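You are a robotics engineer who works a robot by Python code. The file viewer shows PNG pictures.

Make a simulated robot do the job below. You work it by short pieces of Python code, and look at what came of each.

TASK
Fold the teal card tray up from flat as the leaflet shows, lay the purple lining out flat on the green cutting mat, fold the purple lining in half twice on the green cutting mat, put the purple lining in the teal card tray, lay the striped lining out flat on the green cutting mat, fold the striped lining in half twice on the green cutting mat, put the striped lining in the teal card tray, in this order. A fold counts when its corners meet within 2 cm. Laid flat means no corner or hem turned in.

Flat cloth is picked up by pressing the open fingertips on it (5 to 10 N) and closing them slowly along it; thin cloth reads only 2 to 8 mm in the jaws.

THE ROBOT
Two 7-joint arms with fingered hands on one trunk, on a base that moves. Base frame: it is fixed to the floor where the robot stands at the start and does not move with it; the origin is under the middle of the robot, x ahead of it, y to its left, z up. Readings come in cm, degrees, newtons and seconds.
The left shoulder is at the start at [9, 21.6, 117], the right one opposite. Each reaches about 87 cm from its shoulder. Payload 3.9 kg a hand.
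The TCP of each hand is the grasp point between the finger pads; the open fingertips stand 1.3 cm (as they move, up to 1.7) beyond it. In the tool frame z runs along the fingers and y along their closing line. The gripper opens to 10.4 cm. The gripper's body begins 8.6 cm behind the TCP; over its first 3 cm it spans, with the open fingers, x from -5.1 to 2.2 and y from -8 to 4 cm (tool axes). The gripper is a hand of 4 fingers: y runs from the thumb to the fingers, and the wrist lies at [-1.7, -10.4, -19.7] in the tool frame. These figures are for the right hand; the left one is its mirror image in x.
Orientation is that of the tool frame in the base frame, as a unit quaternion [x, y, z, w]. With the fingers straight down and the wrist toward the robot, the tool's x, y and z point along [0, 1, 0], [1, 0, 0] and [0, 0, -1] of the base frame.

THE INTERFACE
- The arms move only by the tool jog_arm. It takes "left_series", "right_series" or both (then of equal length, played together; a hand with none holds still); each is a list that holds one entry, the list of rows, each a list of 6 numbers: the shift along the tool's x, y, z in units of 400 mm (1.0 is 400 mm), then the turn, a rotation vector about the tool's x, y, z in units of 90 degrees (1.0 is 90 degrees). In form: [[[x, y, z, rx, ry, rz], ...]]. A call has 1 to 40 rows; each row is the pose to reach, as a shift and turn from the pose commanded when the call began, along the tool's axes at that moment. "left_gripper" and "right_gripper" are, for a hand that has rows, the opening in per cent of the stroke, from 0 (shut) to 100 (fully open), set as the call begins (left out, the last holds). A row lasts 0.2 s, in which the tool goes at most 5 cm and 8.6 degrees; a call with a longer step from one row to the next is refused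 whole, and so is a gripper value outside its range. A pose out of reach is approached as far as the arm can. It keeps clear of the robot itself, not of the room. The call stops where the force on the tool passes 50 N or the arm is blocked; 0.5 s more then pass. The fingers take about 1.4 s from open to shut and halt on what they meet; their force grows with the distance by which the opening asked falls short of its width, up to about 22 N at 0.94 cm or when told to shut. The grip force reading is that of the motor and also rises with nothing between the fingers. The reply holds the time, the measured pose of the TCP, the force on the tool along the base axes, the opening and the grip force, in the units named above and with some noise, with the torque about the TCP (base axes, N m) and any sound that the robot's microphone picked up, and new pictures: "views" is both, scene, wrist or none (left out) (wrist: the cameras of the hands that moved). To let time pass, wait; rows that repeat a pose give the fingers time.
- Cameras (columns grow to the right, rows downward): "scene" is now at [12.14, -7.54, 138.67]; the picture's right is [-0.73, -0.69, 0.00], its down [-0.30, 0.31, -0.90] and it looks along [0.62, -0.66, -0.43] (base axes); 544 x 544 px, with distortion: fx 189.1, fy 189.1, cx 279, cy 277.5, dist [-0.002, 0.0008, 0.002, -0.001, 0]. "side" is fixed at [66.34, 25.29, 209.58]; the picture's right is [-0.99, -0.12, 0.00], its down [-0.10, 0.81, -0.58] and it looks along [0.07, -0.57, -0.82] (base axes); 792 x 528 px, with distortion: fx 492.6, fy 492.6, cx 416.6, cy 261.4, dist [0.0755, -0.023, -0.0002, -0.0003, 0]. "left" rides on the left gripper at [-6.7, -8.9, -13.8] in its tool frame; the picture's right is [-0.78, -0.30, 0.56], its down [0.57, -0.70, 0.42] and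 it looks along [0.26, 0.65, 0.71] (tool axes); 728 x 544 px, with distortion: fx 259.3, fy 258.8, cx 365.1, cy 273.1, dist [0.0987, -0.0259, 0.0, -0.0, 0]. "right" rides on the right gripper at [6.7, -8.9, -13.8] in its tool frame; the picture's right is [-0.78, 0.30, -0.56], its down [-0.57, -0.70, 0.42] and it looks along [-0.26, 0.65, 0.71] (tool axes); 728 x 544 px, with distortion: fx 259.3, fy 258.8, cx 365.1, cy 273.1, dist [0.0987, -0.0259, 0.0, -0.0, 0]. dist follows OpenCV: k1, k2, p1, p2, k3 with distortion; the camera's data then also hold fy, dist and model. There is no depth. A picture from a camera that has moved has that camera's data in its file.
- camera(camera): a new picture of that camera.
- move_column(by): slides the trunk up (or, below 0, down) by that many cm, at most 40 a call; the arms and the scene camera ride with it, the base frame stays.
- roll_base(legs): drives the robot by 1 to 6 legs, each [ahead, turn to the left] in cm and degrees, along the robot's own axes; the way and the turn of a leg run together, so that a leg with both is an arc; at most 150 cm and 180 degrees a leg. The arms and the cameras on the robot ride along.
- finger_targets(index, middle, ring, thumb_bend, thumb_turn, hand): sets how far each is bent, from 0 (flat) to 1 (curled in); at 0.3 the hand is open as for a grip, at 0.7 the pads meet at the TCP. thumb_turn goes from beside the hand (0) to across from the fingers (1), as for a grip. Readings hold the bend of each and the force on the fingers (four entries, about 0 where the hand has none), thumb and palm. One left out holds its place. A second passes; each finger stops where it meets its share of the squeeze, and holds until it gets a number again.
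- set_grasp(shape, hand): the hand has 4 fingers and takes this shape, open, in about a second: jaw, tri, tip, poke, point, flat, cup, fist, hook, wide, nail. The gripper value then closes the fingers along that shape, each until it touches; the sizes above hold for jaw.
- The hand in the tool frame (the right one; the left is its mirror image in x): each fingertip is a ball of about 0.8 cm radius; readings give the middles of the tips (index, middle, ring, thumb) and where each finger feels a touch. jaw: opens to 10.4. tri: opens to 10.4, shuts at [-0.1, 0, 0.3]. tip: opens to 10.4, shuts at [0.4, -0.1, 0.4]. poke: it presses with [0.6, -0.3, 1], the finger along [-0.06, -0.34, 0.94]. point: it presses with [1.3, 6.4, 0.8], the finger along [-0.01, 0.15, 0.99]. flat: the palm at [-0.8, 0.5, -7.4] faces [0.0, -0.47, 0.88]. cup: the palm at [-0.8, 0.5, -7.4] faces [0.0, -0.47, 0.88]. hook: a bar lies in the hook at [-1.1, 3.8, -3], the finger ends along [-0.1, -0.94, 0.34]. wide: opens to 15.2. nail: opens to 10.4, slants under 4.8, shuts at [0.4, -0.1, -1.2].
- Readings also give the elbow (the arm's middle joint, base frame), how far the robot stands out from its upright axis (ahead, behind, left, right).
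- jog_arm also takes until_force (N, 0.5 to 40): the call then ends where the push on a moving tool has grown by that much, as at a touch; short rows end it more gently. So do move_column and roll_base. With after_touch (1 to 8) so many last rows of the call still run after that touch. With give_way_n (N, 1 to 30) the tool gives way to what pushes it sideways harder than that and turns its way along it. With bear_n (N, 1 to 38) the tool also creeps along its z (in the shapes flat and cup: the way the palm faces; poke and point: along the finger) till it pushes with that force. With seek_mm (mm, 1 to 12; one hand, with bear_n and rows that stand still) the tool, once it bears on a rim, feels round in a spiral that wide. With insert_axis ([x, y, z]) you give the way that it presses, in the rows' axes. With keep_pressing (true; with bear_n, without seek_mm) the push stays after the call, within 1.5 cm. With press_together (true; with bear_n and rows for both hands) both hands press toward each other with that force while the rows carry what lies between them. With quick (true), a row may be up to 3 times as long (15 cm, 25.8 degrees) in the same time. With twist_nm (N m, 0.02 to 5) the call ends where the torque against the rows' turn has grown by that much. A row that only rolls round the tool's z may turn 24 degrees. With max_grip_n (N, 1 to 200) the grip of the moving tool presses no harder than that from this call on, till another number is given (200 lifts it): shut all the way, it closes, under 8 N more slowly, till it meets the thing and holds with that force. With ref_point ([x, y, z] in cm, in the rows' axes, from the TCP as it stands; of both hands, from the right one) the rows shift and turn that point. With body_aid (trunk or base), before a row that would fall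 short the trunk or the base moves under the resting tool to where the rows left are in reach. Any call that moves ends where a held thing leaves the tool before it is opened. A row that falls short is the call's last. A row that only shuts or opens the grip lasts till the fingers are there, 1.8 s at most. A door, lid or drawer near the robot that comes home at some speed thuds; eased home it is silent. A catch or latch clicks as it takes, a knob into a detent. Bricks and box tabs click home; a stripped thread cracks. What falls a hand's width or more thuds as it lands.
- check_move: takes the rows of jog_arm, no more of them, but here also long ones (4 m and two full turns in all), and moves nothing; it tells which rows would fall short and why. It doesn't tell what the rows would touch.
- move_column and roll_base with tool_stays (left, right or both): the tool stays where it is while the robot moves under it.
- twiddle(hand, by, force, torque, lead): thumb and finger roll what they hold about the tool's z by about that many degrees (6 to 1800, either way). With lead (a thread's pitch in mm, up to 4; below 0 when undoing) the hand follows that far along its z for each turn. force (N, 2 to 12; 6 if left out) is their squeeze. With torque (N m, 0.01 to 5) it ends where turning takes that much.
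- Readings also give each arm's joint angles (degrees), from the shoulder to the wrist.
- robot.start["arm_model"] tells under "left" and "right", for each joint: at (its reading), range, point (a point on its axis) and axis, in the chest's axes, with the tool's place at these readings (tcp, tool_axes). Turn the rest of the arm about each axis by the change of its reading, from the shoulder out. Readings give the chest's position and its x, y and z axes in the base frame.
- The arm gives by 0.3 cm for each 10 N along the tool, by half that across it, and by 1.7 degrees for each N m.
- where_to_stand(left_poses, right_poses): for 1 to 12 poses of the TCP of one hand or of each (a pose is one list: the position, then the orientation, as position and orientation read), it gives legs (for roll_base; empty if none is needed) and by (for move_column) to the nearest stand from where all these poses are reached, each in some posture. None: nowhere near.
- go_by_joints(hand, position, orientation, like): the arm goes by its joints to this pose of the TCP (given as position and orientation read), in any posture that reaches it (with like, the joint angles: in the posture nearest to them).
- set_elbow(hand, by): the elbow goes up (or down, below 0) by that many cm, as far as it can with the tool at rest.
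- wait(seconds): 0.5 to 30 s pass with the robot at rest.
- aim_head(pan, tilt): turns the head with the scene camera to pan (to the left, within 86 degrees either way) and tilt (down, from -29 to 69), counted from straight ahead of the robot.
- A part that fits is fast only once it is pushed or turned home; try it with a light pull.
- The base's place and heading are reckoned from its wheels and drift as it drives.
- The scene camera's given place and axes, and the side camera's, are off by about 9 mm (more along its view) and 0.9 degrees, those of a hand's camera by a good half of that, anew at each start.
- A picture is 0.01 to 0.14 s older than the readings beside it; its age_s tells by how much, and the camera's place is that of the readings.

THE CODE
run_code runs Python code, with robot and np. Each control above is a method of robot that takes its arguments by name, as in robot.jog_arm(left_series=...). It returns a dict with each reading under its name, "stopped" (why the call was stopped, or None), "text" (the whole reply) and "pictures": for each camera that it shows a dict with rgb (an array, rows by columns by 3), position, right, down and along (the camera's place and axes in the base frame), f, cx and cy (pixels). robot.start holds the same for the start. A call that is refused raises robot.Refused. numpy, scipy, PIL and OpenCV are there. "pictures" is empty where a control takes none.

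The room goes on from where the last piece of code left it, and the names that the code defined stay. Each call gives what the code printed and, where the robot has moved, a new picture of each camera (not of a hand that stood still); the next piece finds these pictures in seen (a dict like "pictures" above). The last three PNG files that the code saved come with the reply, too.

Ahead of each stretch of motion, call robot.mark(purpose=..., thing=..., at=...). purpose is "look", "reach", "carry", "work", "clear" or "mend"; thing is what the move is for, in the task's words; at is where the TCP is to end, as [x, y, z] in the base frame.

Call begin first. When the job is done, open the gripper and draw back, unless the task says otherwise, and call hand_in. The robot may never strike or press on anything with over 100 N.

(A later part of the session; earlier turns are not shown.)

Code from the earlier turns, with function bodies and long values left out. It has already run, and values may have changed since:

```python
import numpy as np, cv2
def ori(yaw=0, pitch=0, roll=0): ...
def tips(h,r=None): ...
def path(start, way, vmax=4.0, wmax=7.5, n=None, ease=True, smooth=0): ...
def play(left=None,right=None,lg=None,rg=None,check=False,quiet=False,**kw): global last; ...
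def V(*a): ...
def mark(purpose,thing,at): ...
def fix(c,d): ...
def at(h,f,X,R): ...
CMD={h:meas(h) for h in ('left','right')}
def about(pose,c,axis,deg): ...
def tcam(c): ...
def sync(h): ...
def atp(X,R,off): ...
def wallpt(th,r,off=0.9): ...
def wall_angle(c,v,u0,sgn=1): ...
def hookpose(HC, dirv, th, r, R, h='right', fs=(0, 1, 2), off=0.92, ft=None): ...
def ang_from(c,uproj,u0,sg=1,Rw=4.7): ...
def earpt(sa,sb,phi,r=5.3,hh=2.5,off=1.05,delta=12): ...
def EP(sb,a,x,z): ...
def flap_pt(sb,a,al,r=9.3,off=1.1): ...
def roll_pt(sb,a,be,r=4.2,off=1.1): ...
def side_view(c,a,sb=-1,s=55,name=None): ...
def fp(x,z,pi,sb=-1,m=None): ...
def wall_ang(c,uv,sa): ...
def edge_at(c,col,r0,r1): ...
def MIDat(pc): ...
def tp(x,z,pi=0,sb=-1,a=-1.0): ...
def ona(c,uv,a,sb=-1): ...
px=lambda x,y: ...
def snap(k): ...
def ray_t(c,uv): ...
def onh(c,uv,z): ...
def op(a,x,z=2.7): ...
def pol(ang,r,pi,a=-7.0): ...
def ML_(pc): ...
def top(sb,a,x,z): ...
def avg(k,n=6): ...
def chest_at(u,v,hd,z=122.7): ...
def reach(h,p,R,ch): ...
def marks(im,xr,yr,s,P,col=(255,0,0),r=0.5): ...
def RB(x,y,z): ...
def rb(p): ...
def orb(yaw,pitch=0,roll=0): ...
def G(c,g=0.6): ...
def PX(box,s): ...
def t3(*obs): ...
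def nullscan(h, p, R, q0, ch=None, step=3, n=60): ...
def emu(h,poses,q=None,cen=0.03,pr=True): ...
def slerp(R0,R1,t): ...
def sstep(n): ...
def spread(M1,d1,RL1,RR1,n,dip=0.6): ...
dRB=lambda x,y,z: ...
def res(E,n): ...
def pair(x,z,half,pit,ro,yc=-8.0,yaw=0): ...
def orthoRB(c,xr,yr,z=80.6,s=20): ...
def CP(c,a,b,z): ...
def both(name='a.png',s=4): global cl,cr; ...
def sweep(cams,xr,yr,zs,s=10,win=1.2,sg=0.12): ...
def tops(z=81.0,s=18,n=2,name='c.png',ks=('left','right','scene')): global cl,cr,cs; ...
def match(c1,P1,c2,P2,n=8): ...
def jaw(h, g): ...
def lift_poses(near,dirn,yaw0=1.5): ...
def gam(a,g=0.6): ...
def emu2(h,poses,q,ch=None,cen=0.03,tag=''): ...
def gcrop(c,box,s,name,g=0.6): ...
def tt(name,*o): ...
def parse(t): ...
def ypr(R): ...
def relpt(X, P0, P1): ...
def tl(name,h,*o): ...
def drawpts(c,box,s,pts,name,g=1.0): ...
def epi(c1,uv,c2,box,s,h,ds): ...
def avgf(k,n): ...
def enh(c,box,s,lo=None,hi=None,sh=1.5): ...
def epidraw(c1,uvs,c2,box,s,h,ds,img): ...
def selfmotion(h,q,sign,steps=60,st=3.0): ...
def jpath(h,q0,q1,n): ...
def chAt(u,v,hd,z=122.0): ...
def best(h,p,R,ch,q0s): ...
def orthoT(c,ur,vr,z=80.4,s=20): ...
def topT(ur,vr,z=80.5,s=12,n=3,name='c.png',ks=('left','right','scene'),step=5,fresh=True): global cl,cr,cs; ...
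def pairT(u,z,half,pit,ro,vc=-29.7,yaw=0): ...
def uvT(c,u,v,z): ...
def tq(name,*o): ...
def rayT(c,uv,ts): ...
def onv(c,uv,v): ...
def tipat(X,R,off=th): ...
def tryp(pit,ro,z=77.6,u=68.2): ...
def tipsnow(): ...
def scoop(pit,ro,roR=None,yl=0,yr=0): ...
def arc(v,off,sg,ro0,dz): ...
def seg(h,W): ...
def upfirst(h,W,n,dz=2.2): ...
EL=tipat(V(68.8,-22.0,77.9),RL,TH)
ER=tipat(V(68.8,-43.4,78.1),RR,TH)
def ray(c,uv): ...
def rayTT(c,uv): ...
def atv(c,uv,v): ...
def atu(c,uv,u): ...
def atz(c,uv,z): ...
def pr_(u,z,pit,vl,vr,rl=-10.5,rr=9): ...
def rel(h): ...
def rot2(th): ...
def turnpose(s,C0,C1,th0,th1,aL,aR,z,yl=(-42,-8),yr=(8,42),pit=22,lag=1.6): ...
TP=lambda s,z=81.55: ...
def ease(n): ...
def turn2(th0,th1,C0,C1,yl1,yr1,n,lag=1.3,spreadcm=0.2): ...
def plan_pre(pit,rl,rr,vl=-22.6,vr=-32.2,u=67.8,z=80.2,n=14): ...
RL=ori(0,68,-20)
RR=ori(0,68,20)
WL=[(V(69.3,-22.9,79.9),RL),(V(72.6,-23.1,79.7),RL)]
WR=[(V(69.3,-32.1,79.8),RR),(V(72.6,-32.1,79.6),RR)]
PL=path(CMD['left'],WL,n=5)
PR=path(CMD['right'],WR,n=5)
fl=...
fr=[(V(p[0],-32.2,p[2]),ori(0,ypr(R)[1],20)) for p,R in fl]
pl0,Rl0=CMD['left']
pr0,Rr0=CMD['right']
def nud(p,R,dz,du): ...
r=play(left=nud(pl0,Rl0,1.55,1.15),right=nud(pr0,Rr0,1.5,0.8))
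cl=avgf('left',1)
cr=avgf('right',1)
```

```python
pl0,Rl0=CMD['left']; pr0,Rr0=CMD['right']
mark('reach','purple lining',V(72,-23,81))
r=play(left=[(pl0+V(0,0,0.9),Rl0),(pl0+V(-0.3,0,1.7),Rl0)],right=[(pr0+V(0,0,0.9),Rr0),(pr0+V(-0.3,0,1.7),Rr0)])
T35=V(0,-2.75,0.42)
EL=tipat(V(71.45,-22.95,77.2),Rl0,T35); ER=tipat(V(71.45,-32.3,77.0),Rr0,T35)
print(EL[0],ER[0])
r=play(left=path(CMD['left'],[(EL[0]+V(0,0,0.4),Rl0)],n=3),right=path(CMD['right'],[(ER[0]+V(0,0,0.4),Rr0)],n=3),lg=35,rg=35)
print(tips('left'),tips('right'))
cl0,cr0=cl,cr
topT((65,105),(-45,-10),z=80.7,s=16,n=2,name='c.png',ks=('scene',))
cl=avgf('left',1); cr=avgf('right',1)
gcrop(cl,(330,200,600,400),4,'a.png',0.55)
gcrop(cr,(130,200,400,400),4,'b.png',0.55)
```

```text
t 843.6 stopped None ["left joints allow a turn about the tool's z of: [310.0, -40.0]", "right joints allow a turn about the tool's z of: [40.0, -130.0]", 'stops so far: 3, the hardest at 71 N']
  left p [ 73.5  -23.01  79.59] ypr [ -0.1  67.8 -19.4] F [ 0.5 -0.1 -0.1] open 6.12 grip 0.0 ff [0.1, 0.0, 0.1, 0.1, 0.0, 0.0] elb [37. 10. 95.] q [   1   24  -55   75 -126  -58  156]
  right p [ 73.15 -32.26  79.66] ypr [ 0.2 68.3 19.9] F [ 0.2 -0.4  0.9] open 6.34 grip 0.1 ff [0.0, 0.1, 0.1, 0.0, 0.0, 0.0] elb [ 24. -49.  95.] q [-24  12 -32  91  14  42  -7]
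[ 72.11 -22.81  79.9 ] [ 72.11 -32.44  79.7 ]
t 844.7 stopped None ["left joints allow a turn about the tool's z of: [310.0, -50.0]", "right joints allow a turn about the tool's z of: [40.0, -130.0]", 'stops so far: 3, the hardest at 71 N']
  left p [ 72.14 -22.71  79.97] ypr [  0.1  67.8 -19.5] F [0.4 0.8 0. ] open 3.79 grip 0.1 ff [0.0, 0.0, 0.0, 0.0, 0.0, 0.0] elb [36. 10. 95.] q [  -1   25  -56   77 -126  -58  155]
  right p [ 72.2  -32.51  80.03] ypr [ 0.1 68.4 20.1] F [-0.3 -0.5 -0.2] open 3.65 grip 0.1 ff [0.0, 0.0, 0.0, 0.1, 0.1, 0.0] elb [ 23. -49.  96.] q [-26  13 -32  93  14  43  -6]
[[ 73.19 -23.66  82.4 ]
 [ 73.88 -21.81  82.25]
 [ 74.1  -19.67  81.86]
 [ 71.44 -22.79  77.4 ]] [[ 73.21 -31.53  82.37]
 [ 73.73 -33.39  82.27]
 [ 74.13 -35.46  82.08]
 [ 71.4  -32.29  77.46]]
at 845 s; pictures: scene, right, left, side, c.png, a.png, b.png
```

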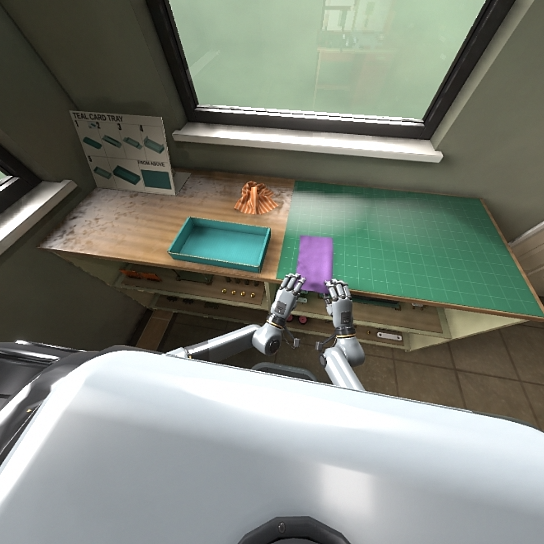

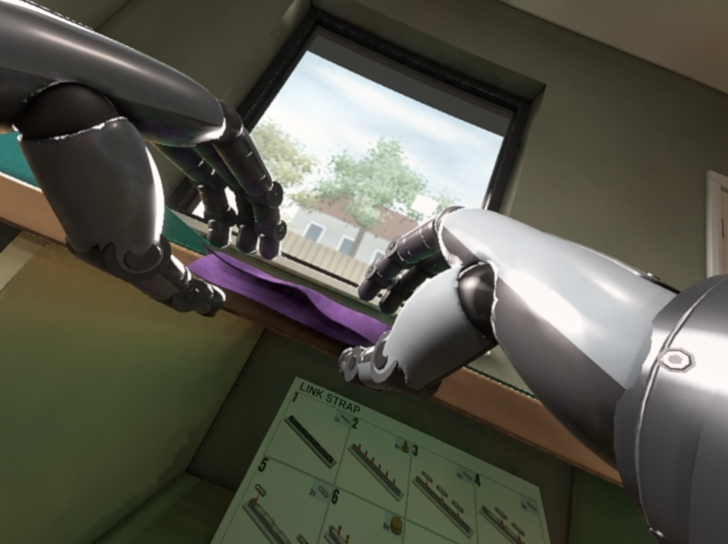

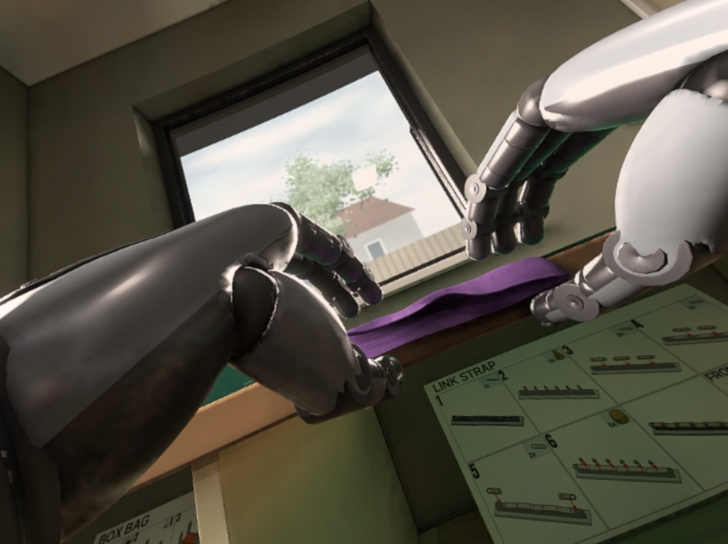

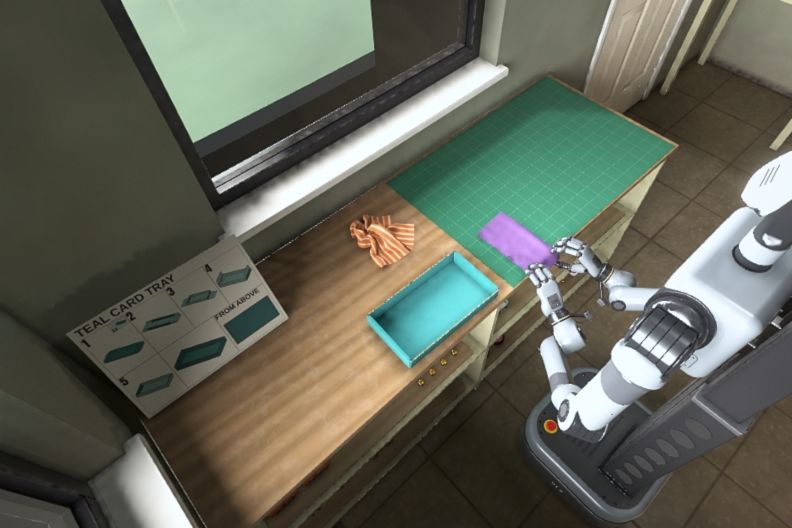

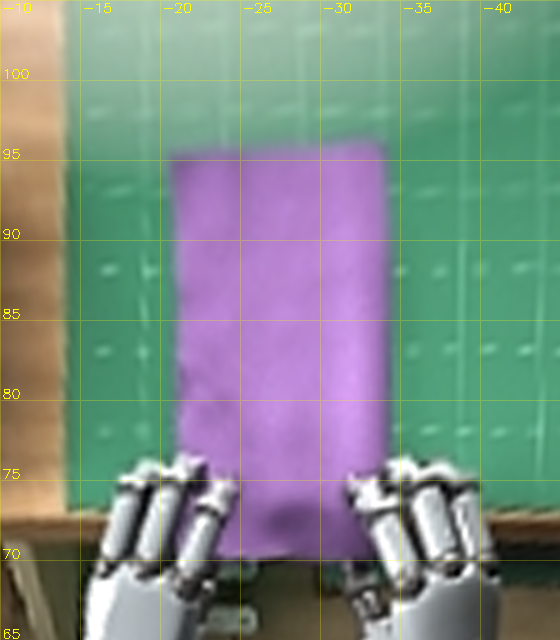

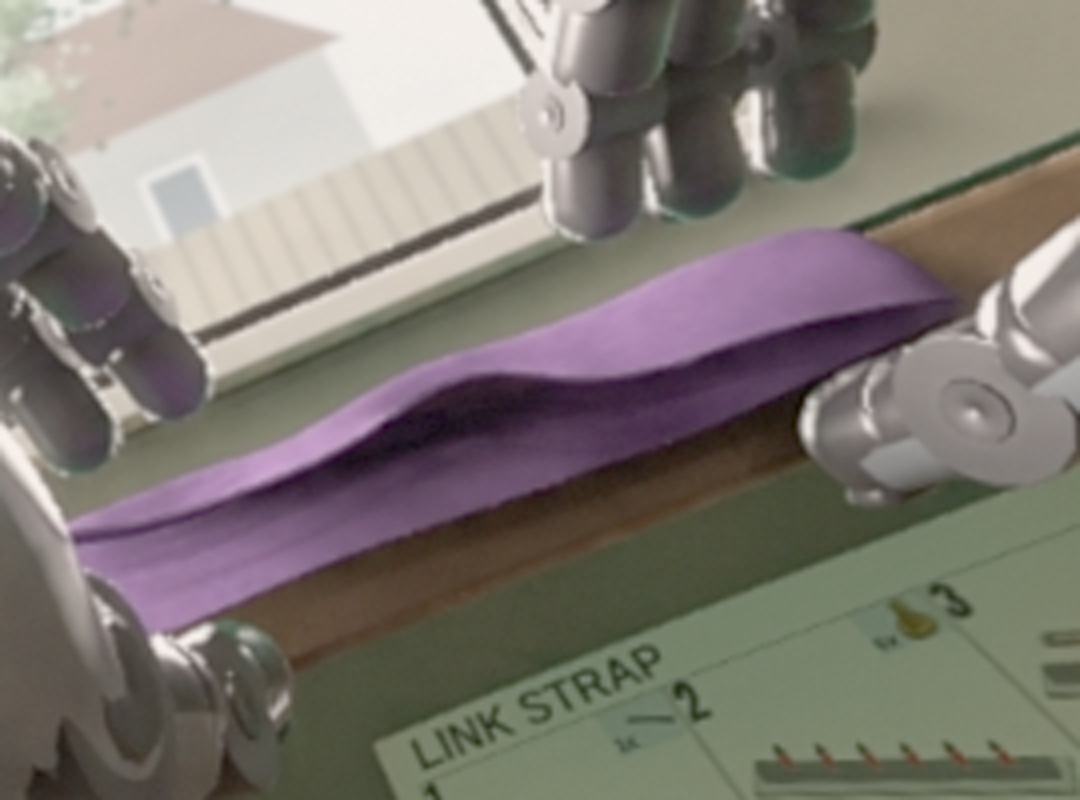

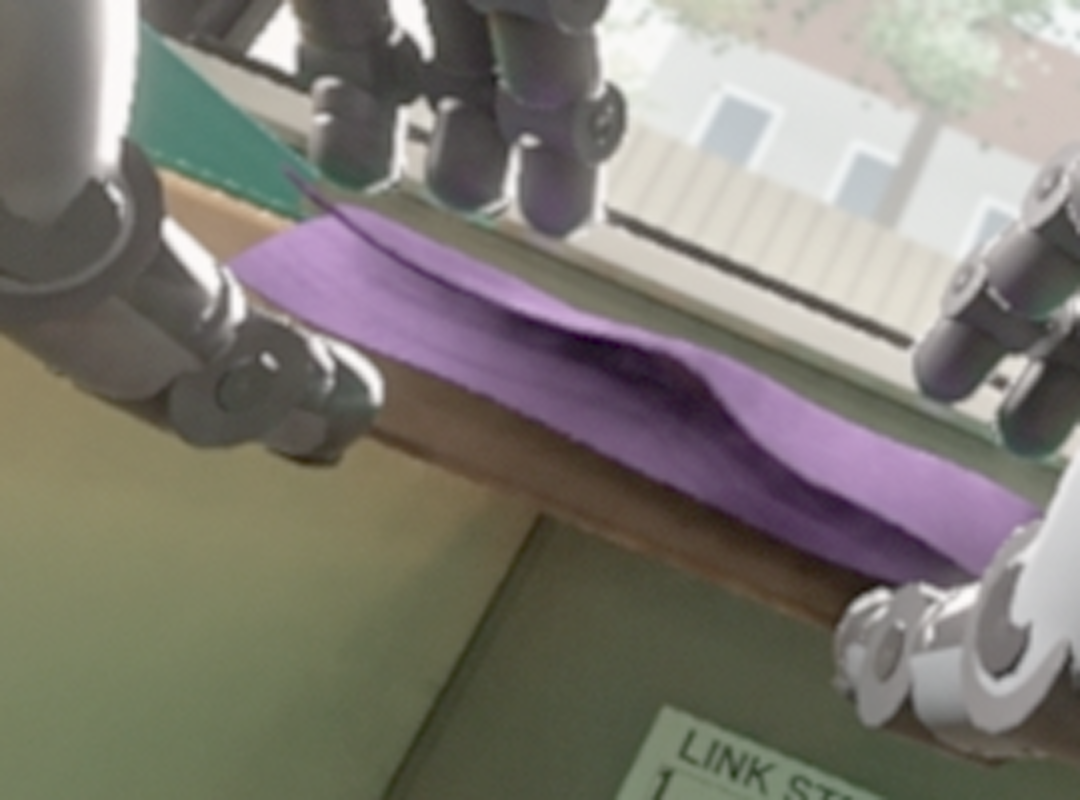

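```python
pl0,Rl0=CMD['left']; pr0,Rr0=CMD['right']
D=[(0.2,0.15),(0.2,0.5),(0.05,1.0),(-0.15,1.5),(-0.25,2.0),(-0.15,2.4),(0.2,2.6),(0.55,2.75)]
r=play(left=[(pl0+V(a,0,b),Rl0) for a,b in D],right=[(pr0+V(a,0,b),Rr0) for a,b in D])
print(tips('left')[3],tips('right')[3])
cl=avgf('left',1); cr=avgf('right',1)
gcrop(cl,(330,220,600,400),5,'a.png',0.55)
gcrop(cr,(130,220,400,400),5,'b.png',0.55)
```

```text
t 846.9 stopped None ["left joints allow a turn about the tool's z of: [310.0, -60.0]", "right joints allow a turn about the tool's z of: [30.0, -130.0]", 'stops so far: 3, the hardest at 71 N']
  left p [ 72.54 -22.71  82.75] ypr [  0.1  67.8 -19.5] F [-0.8 -0.  -0.1] open 3.66 grip 0.0 ff [0.0, 0.1, 0.0, 0.0, 0.6, 0.0] elb [35. 11. 95.] q [  -2   27  -54   84 -125  -55  152]
  right p [ 72.58 -32.58  82.71] ypr [ 0.5 68.2 19.8] F [-4.2  0.   0.4] open 3.75 grip 0.0 ff [0.0, 0.0, 0.1, 0.0, 3.9, 0.0] elb [ 22. -49.  96.] q [-28  13 -31  99  13  38  -6]
[ 71.78 -22.81  80.12] [ 71.83 -32.42  80.06]
at 847 s; pictures: scene, right, left, side, a.png, b.png
```

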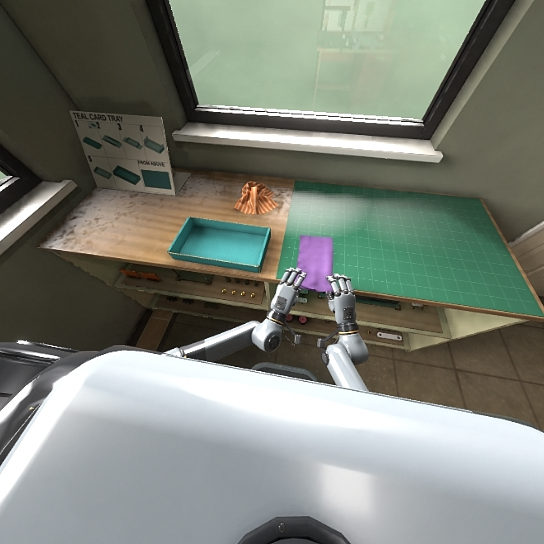

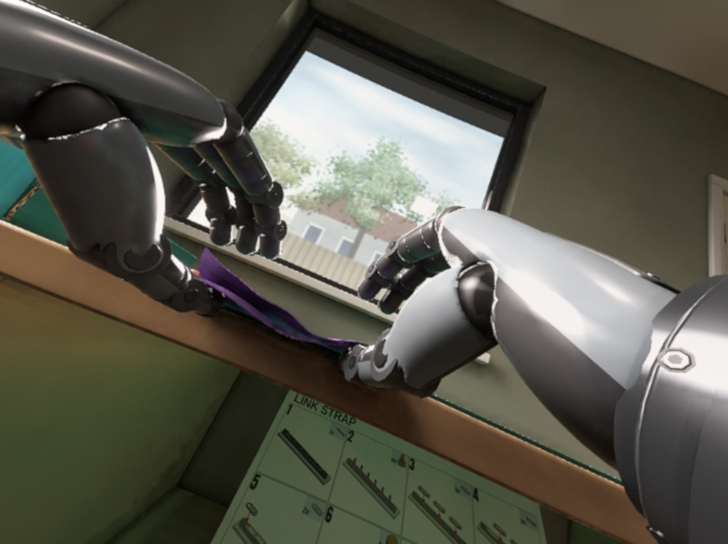

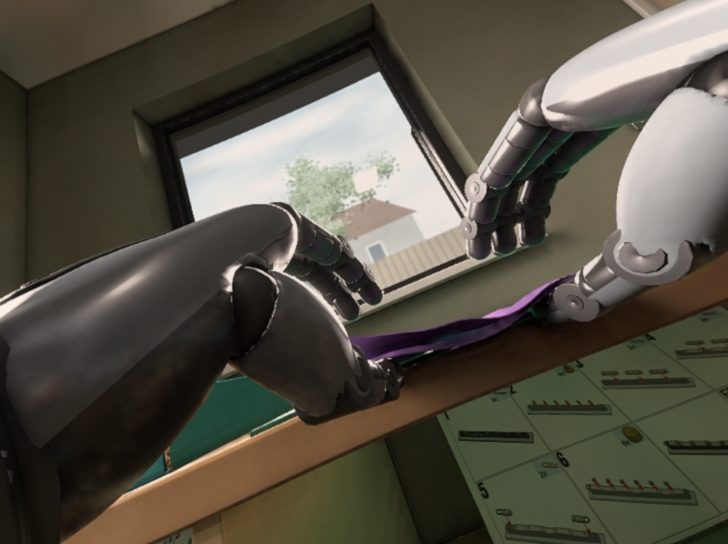

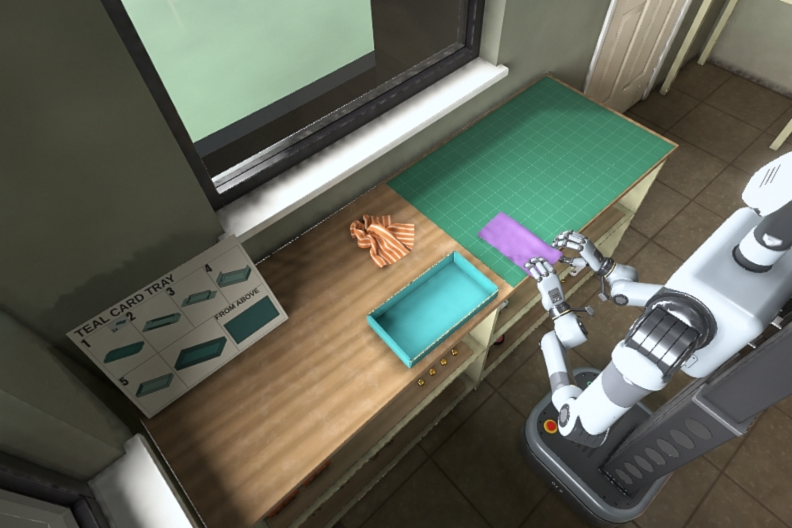

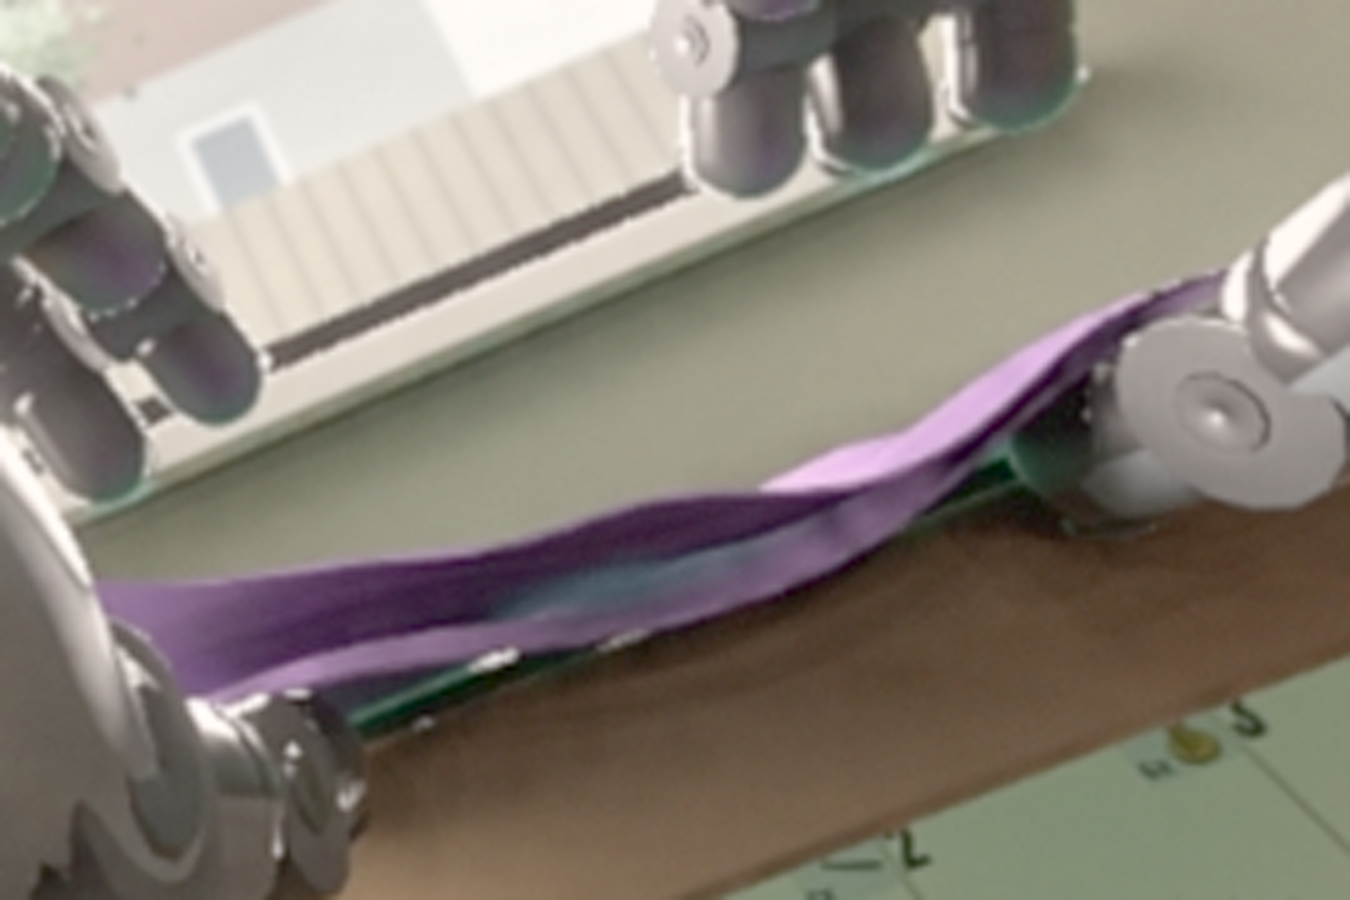

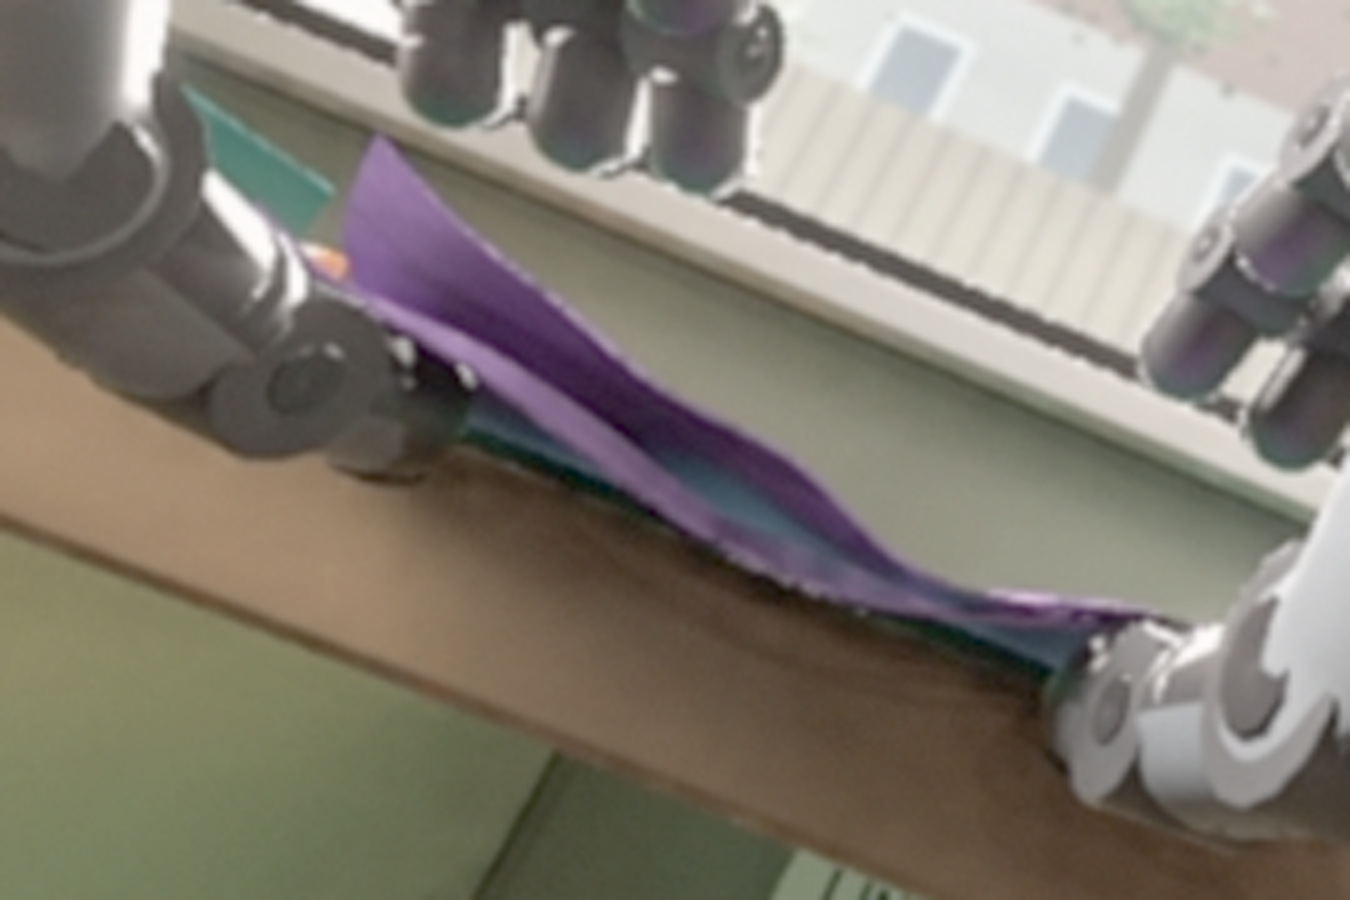

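```python
Pa=PX((330,220,600,400),5); Pb=PX((130,220,400,400),5)
for nm,c,uv in (('topcorner',cr,Pb(383,135)),('top2',cr,Pb(520,290)),('top3',cr,Pb(650,385)),('lowcorner',cr,Pb(255,203))):
    print(nm,[np.round(atv(c,uv,v),2).tolist() for v in ((-20.8,-21.2,-21.6,-22) if 'corner' in nm else (-23,-24,-25))])
for uv in (Pa(100,582),Pa(250,578),Pa(450,557)):
    print([np.round(atu(cl,uv,u),2).tolist() for u in (70.3,71,71.7,72.4)])
for uv in (Pb(450,215),Pb(520,290),Pb(650,385)):
    print([np.round(atu(cr,uv,u),2).tolist() for u in (70.3,71,71.7,72.4)])
print(tips('left'))
```

```text
topcorner [[72.69, -20.8, 83.27], [72.01, -21.2, 83.14], [71.33, -21.6, 83.02], [70.65, -22.0, 82.89]]
top2 [[73.53, -23.0, 82.19], [71.27, -24.0, 81.92], [69.0, -25.0, 81.65]]
top3 [[80.2, -23.0, 82.3], [77.11, -24.0, 82.02], [74.03, -25.0, 81.73]]
lowcorner [[71.43, -20.8, 81.7], [70.8, -21.2, 81.64], [70.16, -21.6, 81.57], [69.53, -22.0, 81.5]]
[[70.3, -21.95, 82.69], [71.0, -21.84, 82.78], [71.7, -21.73, 82.87], [72.4, -21.61, 82.96]]
[[70.3, -23.45, 82.12], [71.0, -23.41, 82.18], [71.7, -23.37, 82.24], [72.4, -23.33, 82.3]]
[[70.3, -25.44, 81.53], [71.0, -25.5, 81.56], [71.7, -25.56, 81.6], [72.4, -25.63, 81.63]]
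[[70.3, -23.32, 82.28], [71.0, -22.96, 82.38], [71.7, -22.6, 82.49], [72.4, -22.24, 82.59]]
[[70.3, -24.43, 81.81], [71.0, -24.12, 81.89], [71.7, -23.81, 81.97], [72.4, -23.5, 82.06]]
[[70.3, -26.21, 81.39], [71.0, -25.98, 81.45], [71.7, -25.75, 81.52], [72.4, -25.53, 81.58]]
[[ 73.59 -23.66  85.18]
 [ 74.22 -21.85  84.83]
 [ 74.5  -19.66  84.77]
 [ 71.78 -22.81  80.12]]
at 847 s; pictures: none, as the robot has not moved
```

```python
pl0,Rl0=CMD['left']; pr0,Rr0=CMD['right']
D=[(-0.1,-0.1),(-0.2,-0.3),(-0.25,-0.5)]+[(-0.25,-0.5)]*3
r=play(left=[(pl0+V(a,0,b),Rl0) for a,b in D],right=[(pr0+V(a,0,b),Rr0) for a,b in D],lg=0,rg=0,max_grip_n=9)
print(tips('left'),tips('right'))
cl=avgf('left',1); cr=avgf('right',1)
gcrop(cl,(330,220,600,400),5,'a.png',0.55)
gcrop(cr,(130,220,400,400),5,'b.png',0.55)
topT((65,105),(-45,-10),z=80.7,s=16,n=1,name='c.png',ks=('scene',))
```

```text
t 848.6 stopped None ["left joints allow a turn about the tool's z of: [310.0, -60.0]", "right joints allow a turn about the tool's z of: [30.0, -130.0]", 'stops so far: 3, the hardest at 71 N']
  left p [ 72.11 -22.8   82.03] ypr [ -0.2  67.7 -19.4] F [-4.8  0.1  0. ] open 0.0 grip 0.0 ff [0.1, 0.1, 0.0, 0.0, 5.2, 0.0] elb [35. 11. 95.] q [  -2   27  -54   83 -125  -55  152]
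  right p [ 72.01 -32.53  82.09] ypr [ 0.2 67.8 20.1] F [-7.6 -0.3  0.6] open 0.0 grip 0.1 ff [0.0, 0.0, 0.0, 0.0, 7.3, 0.0] elb [ 22. -49.  96.] q [-28  13 -31  98  13  39  -7]
[[ 72.25 -23.57  82.06]
 [ 72.89 -21.83  82.  ]
 [ 73.15 -19.9   82.03]
 [ 71.95 -22.95  80.48]] [[ 72.22 -31.75  82.21]
 [ 72.94 -33.41  82.  ]
 [ 73.06 -35.4   81.91]
 [ 71.77 -32.36  80.31]]
at 850 s; pictures: scene, right, left, side, a.png, b.png, c.png
```

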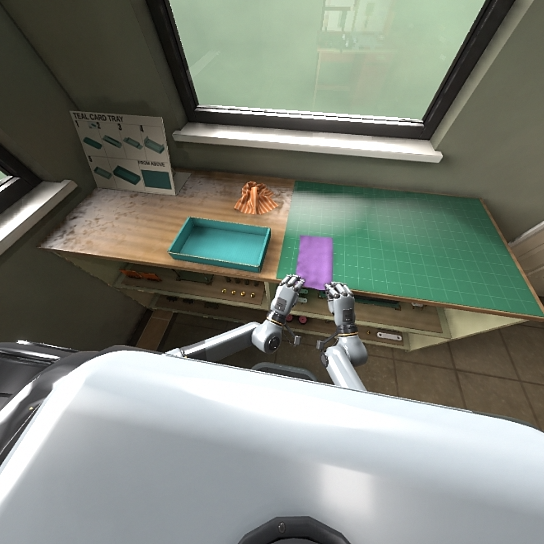

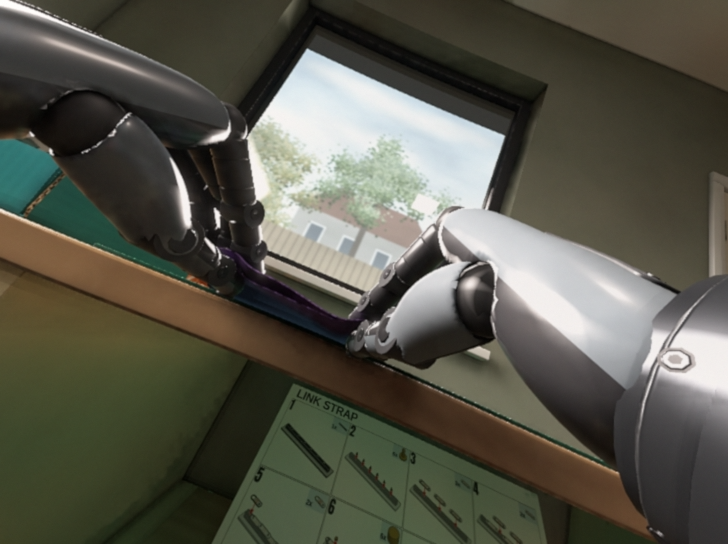

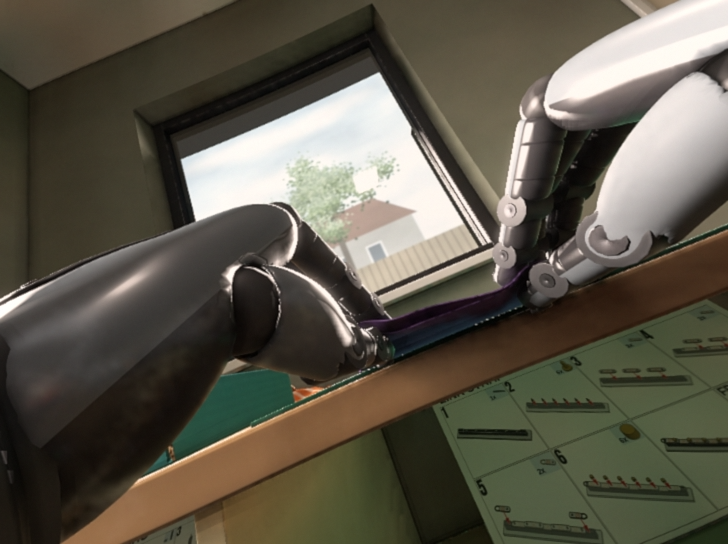

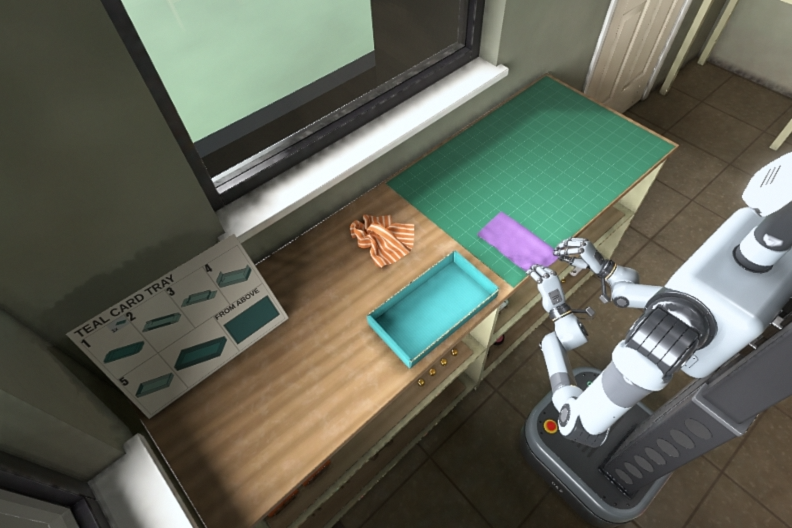

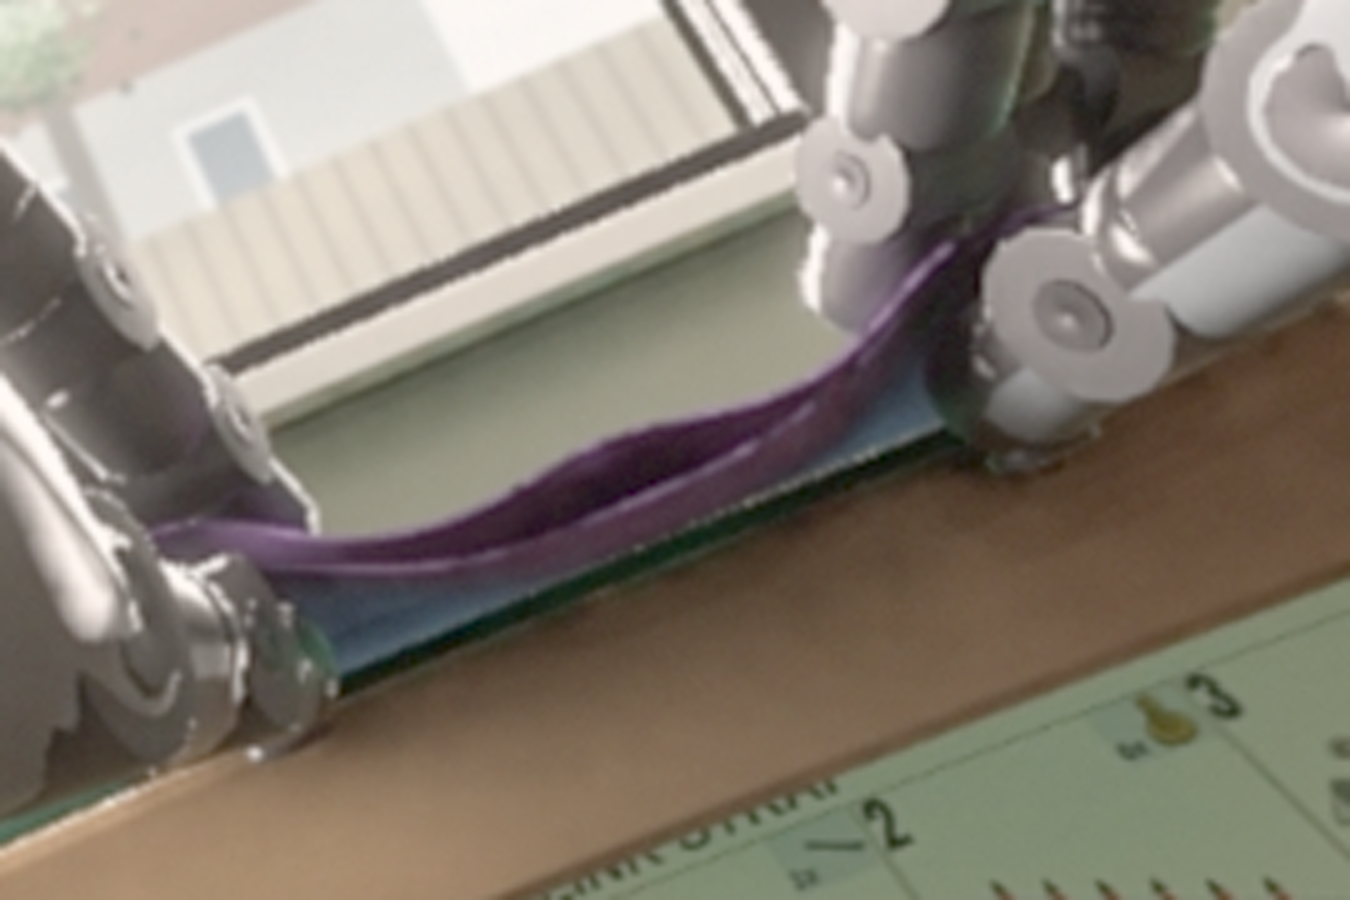

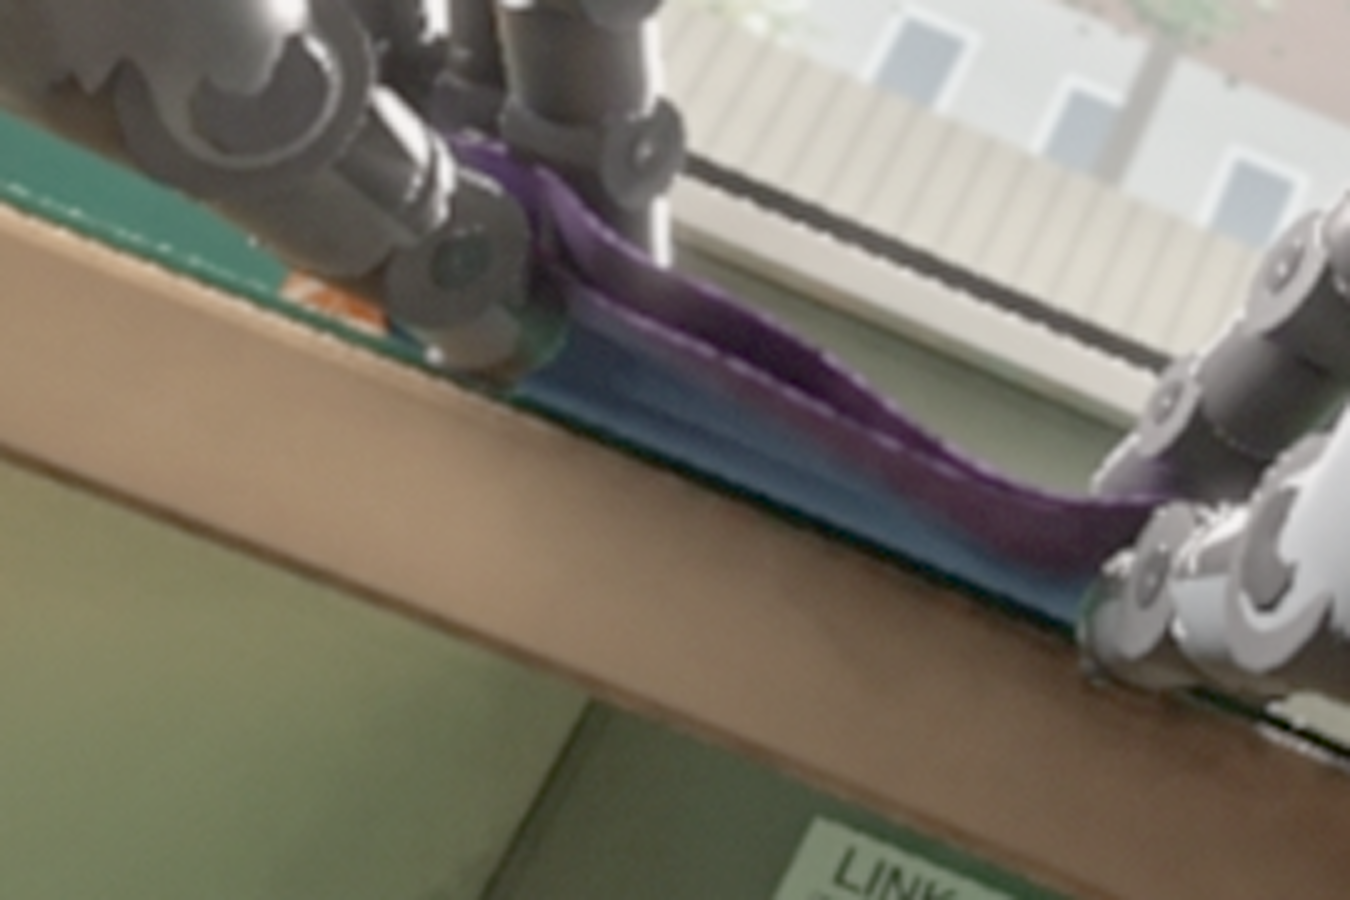

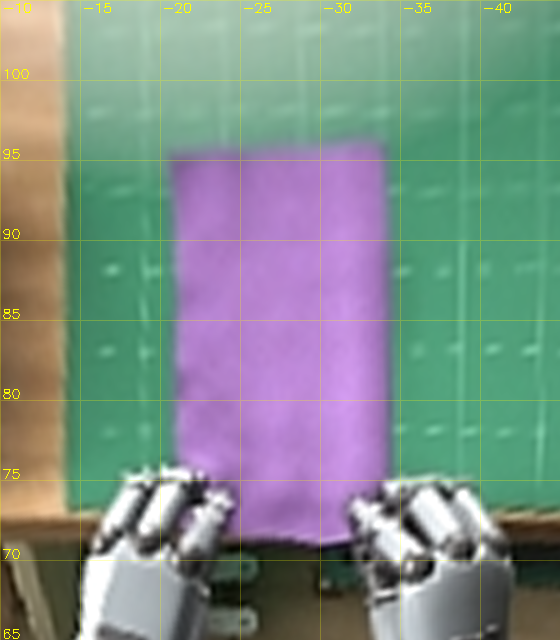

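```python
def pq(u,z,pit,vl=-22.8,vr=-32.4,ro=20,du=0):
    return (V(u-du/2,vl,z),ori(0,pit,-ro)),(V(u+du/2,vr,z),ori(0,pit,ro))
mark('work','purple lining',V(94,-22.5,82.8))
S=[pq(72.3,84.0,66),pq(74.2,86.6,52),pq(78.3,89.0,32)]
PL=[(CMD['left'][0]+V(-0.2,0,0.7),CMD['left'][1])]; PR=[(CMD['right'][0]+V(-0.2,0,0.7),CMD['right'][1])]
PL+=path(PL[0],[s[0] for s in S],n=9,smooth=1); PR+=path(PR[0],[s[1] for s in S],n=9,smooth=1)
r=play(left=PL,right=PR,max_grip_n=8.5)
```

```text
t 852.3 stopped None ["left joints allow a turn about the tool's z of: [280.0, -30.0]", "right joints allow a turn about the tool's z of: [0.0, -60.0]", 'stops so far: 3, the hardest at 71 N']
  left p [ 78.43 -22.71  88.75] ypr [  0.4  31.9 -20.1] F [ 0.6 -0.1 -0.2] open 0.0 grip 3.8 ff [0.1, 0.0, 0.0, 0.1, 0.1, 0.1] elb [33.  6. 94.] q [ -7  16 -44 111 -42 -36  70]
  right p [ 78.36 -32.47  89.02] ypr [ 0.  32.3 20.3] F [-0.4  0.6  1. ] open 0.0 grip 3.8 ff [0.0, 0.0, 0.0, 0.0, 0.0, 0.0] elb [ 25. -42.  94.] q [-23  -2 -22 124   1 -32   7]
at 852 s; pictures: scene, right, left, side
```

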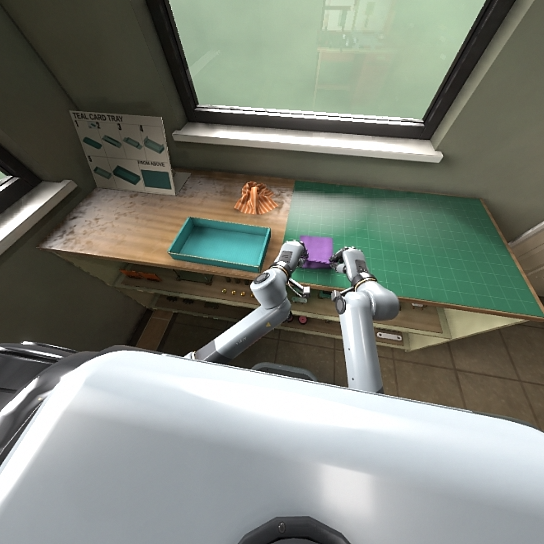

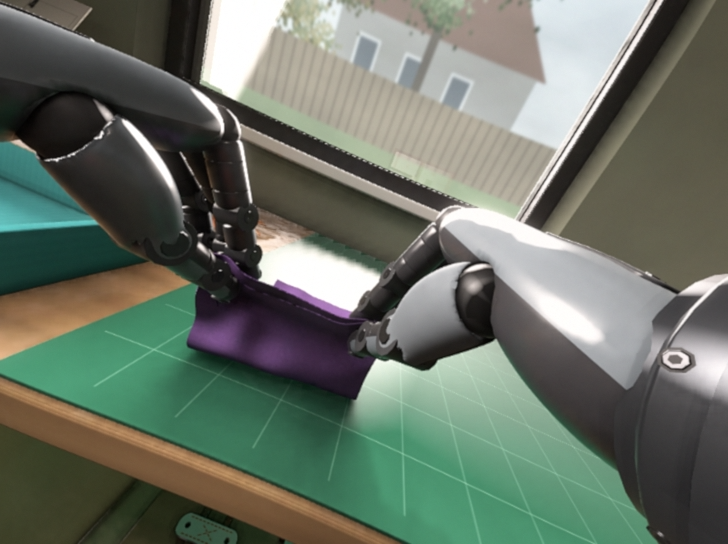

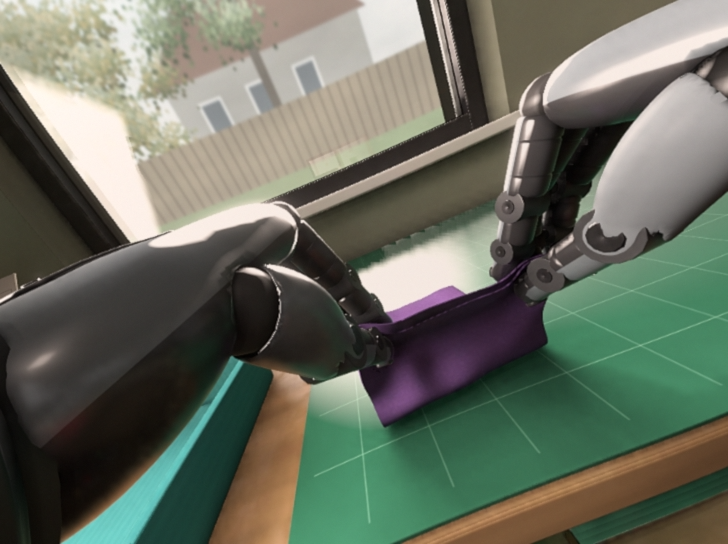

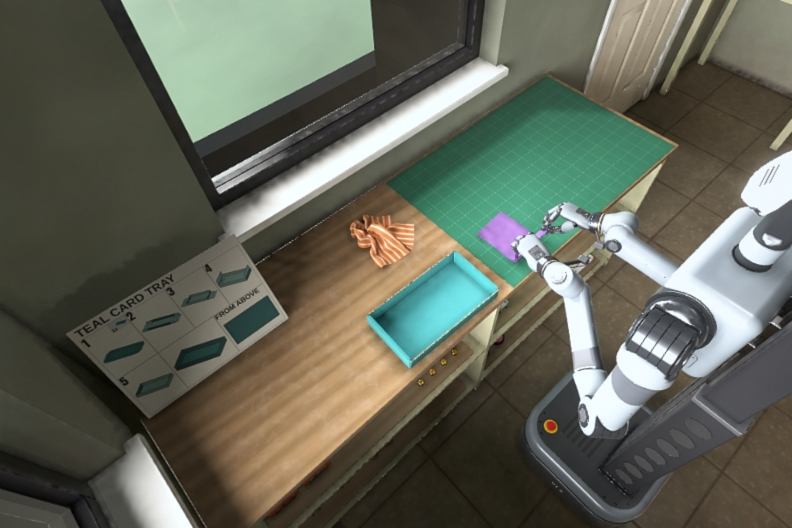

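```python
S=[pq(83.3,89.7,14,-22.7,-32.3,du=0.2),pq(88.3,88.0,1,-22.6,-32.2,du=0.4),pq(91.8,84.9,-7,-22.5,-32.1,du=0.6)]
PL=path(CMD['left'],[s[0] for s in S],n=10,smooth=1); PR=path(CMD['right'],[s[1] for s in S],n=10,smooth=1)
r=play(left=PL,right=PR,check=True,quiet=True)
if 'every row' in r['text']:
    r=play(left=PL,right=PR)
    topT((77,103),(-41,-14),z=80.8,s=18,n=1,name='c.png')
    gcrop(cl,(330,200,630,500),4,'a.png',0.6)
    gcrop(cr,(110,200,410,500),4,'b.png',0.6)
```

```text
every row is in reach
left fingertips at the last pose, as now bent (base frame): [[55.4, -76.8, 84.4], [56.3, -75.4, 83.7], [57.3, -73.9, 83.6], [54.7, -75.4, 84.2]]
right fingertips at the last pose, as now bent (base frame): [[50.4, -83.3, 84.7], [49.2, -84.5, 84.1], [48.0, -85.9, 83.9], [48.8, -83.0, 84.5]]
t 855.6 stopped None ["left joints allow a turn about the tool's z of: [90.0, -50.0]", "right joints allow a turn about the tool's z of: [40.0, -90.0]", 'stops so far: 3, the hardest at 71 N']
  left p [ 91.51 -22.36  84.32] ypr [  0.3  -7.3 -20.2] F [-0.4 -0.2 -0.3] open 0.0 grip 3.5 ff [0.0, 0.1, 0.0, 0.1, 0.0, 0.0] elb [53.  3. 99.] q [ 32  12 -34  82  20 -66  50]
  right p [ 92.14 -32.27  84.99] ypr [ 0.1 -6.5 20.1] F [ 1.4  0.8 -0.2] open 0.0 grip 4.0 ff [0.0, 0.0, 0.0, 0.0, 0.0, 0.0] elb [ 50. -48.  98.] q [ 26  12 -18  86  22 -70  33]
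at 856 s; pictures: scene, right, left, side, c.png, a.png, b.png
```

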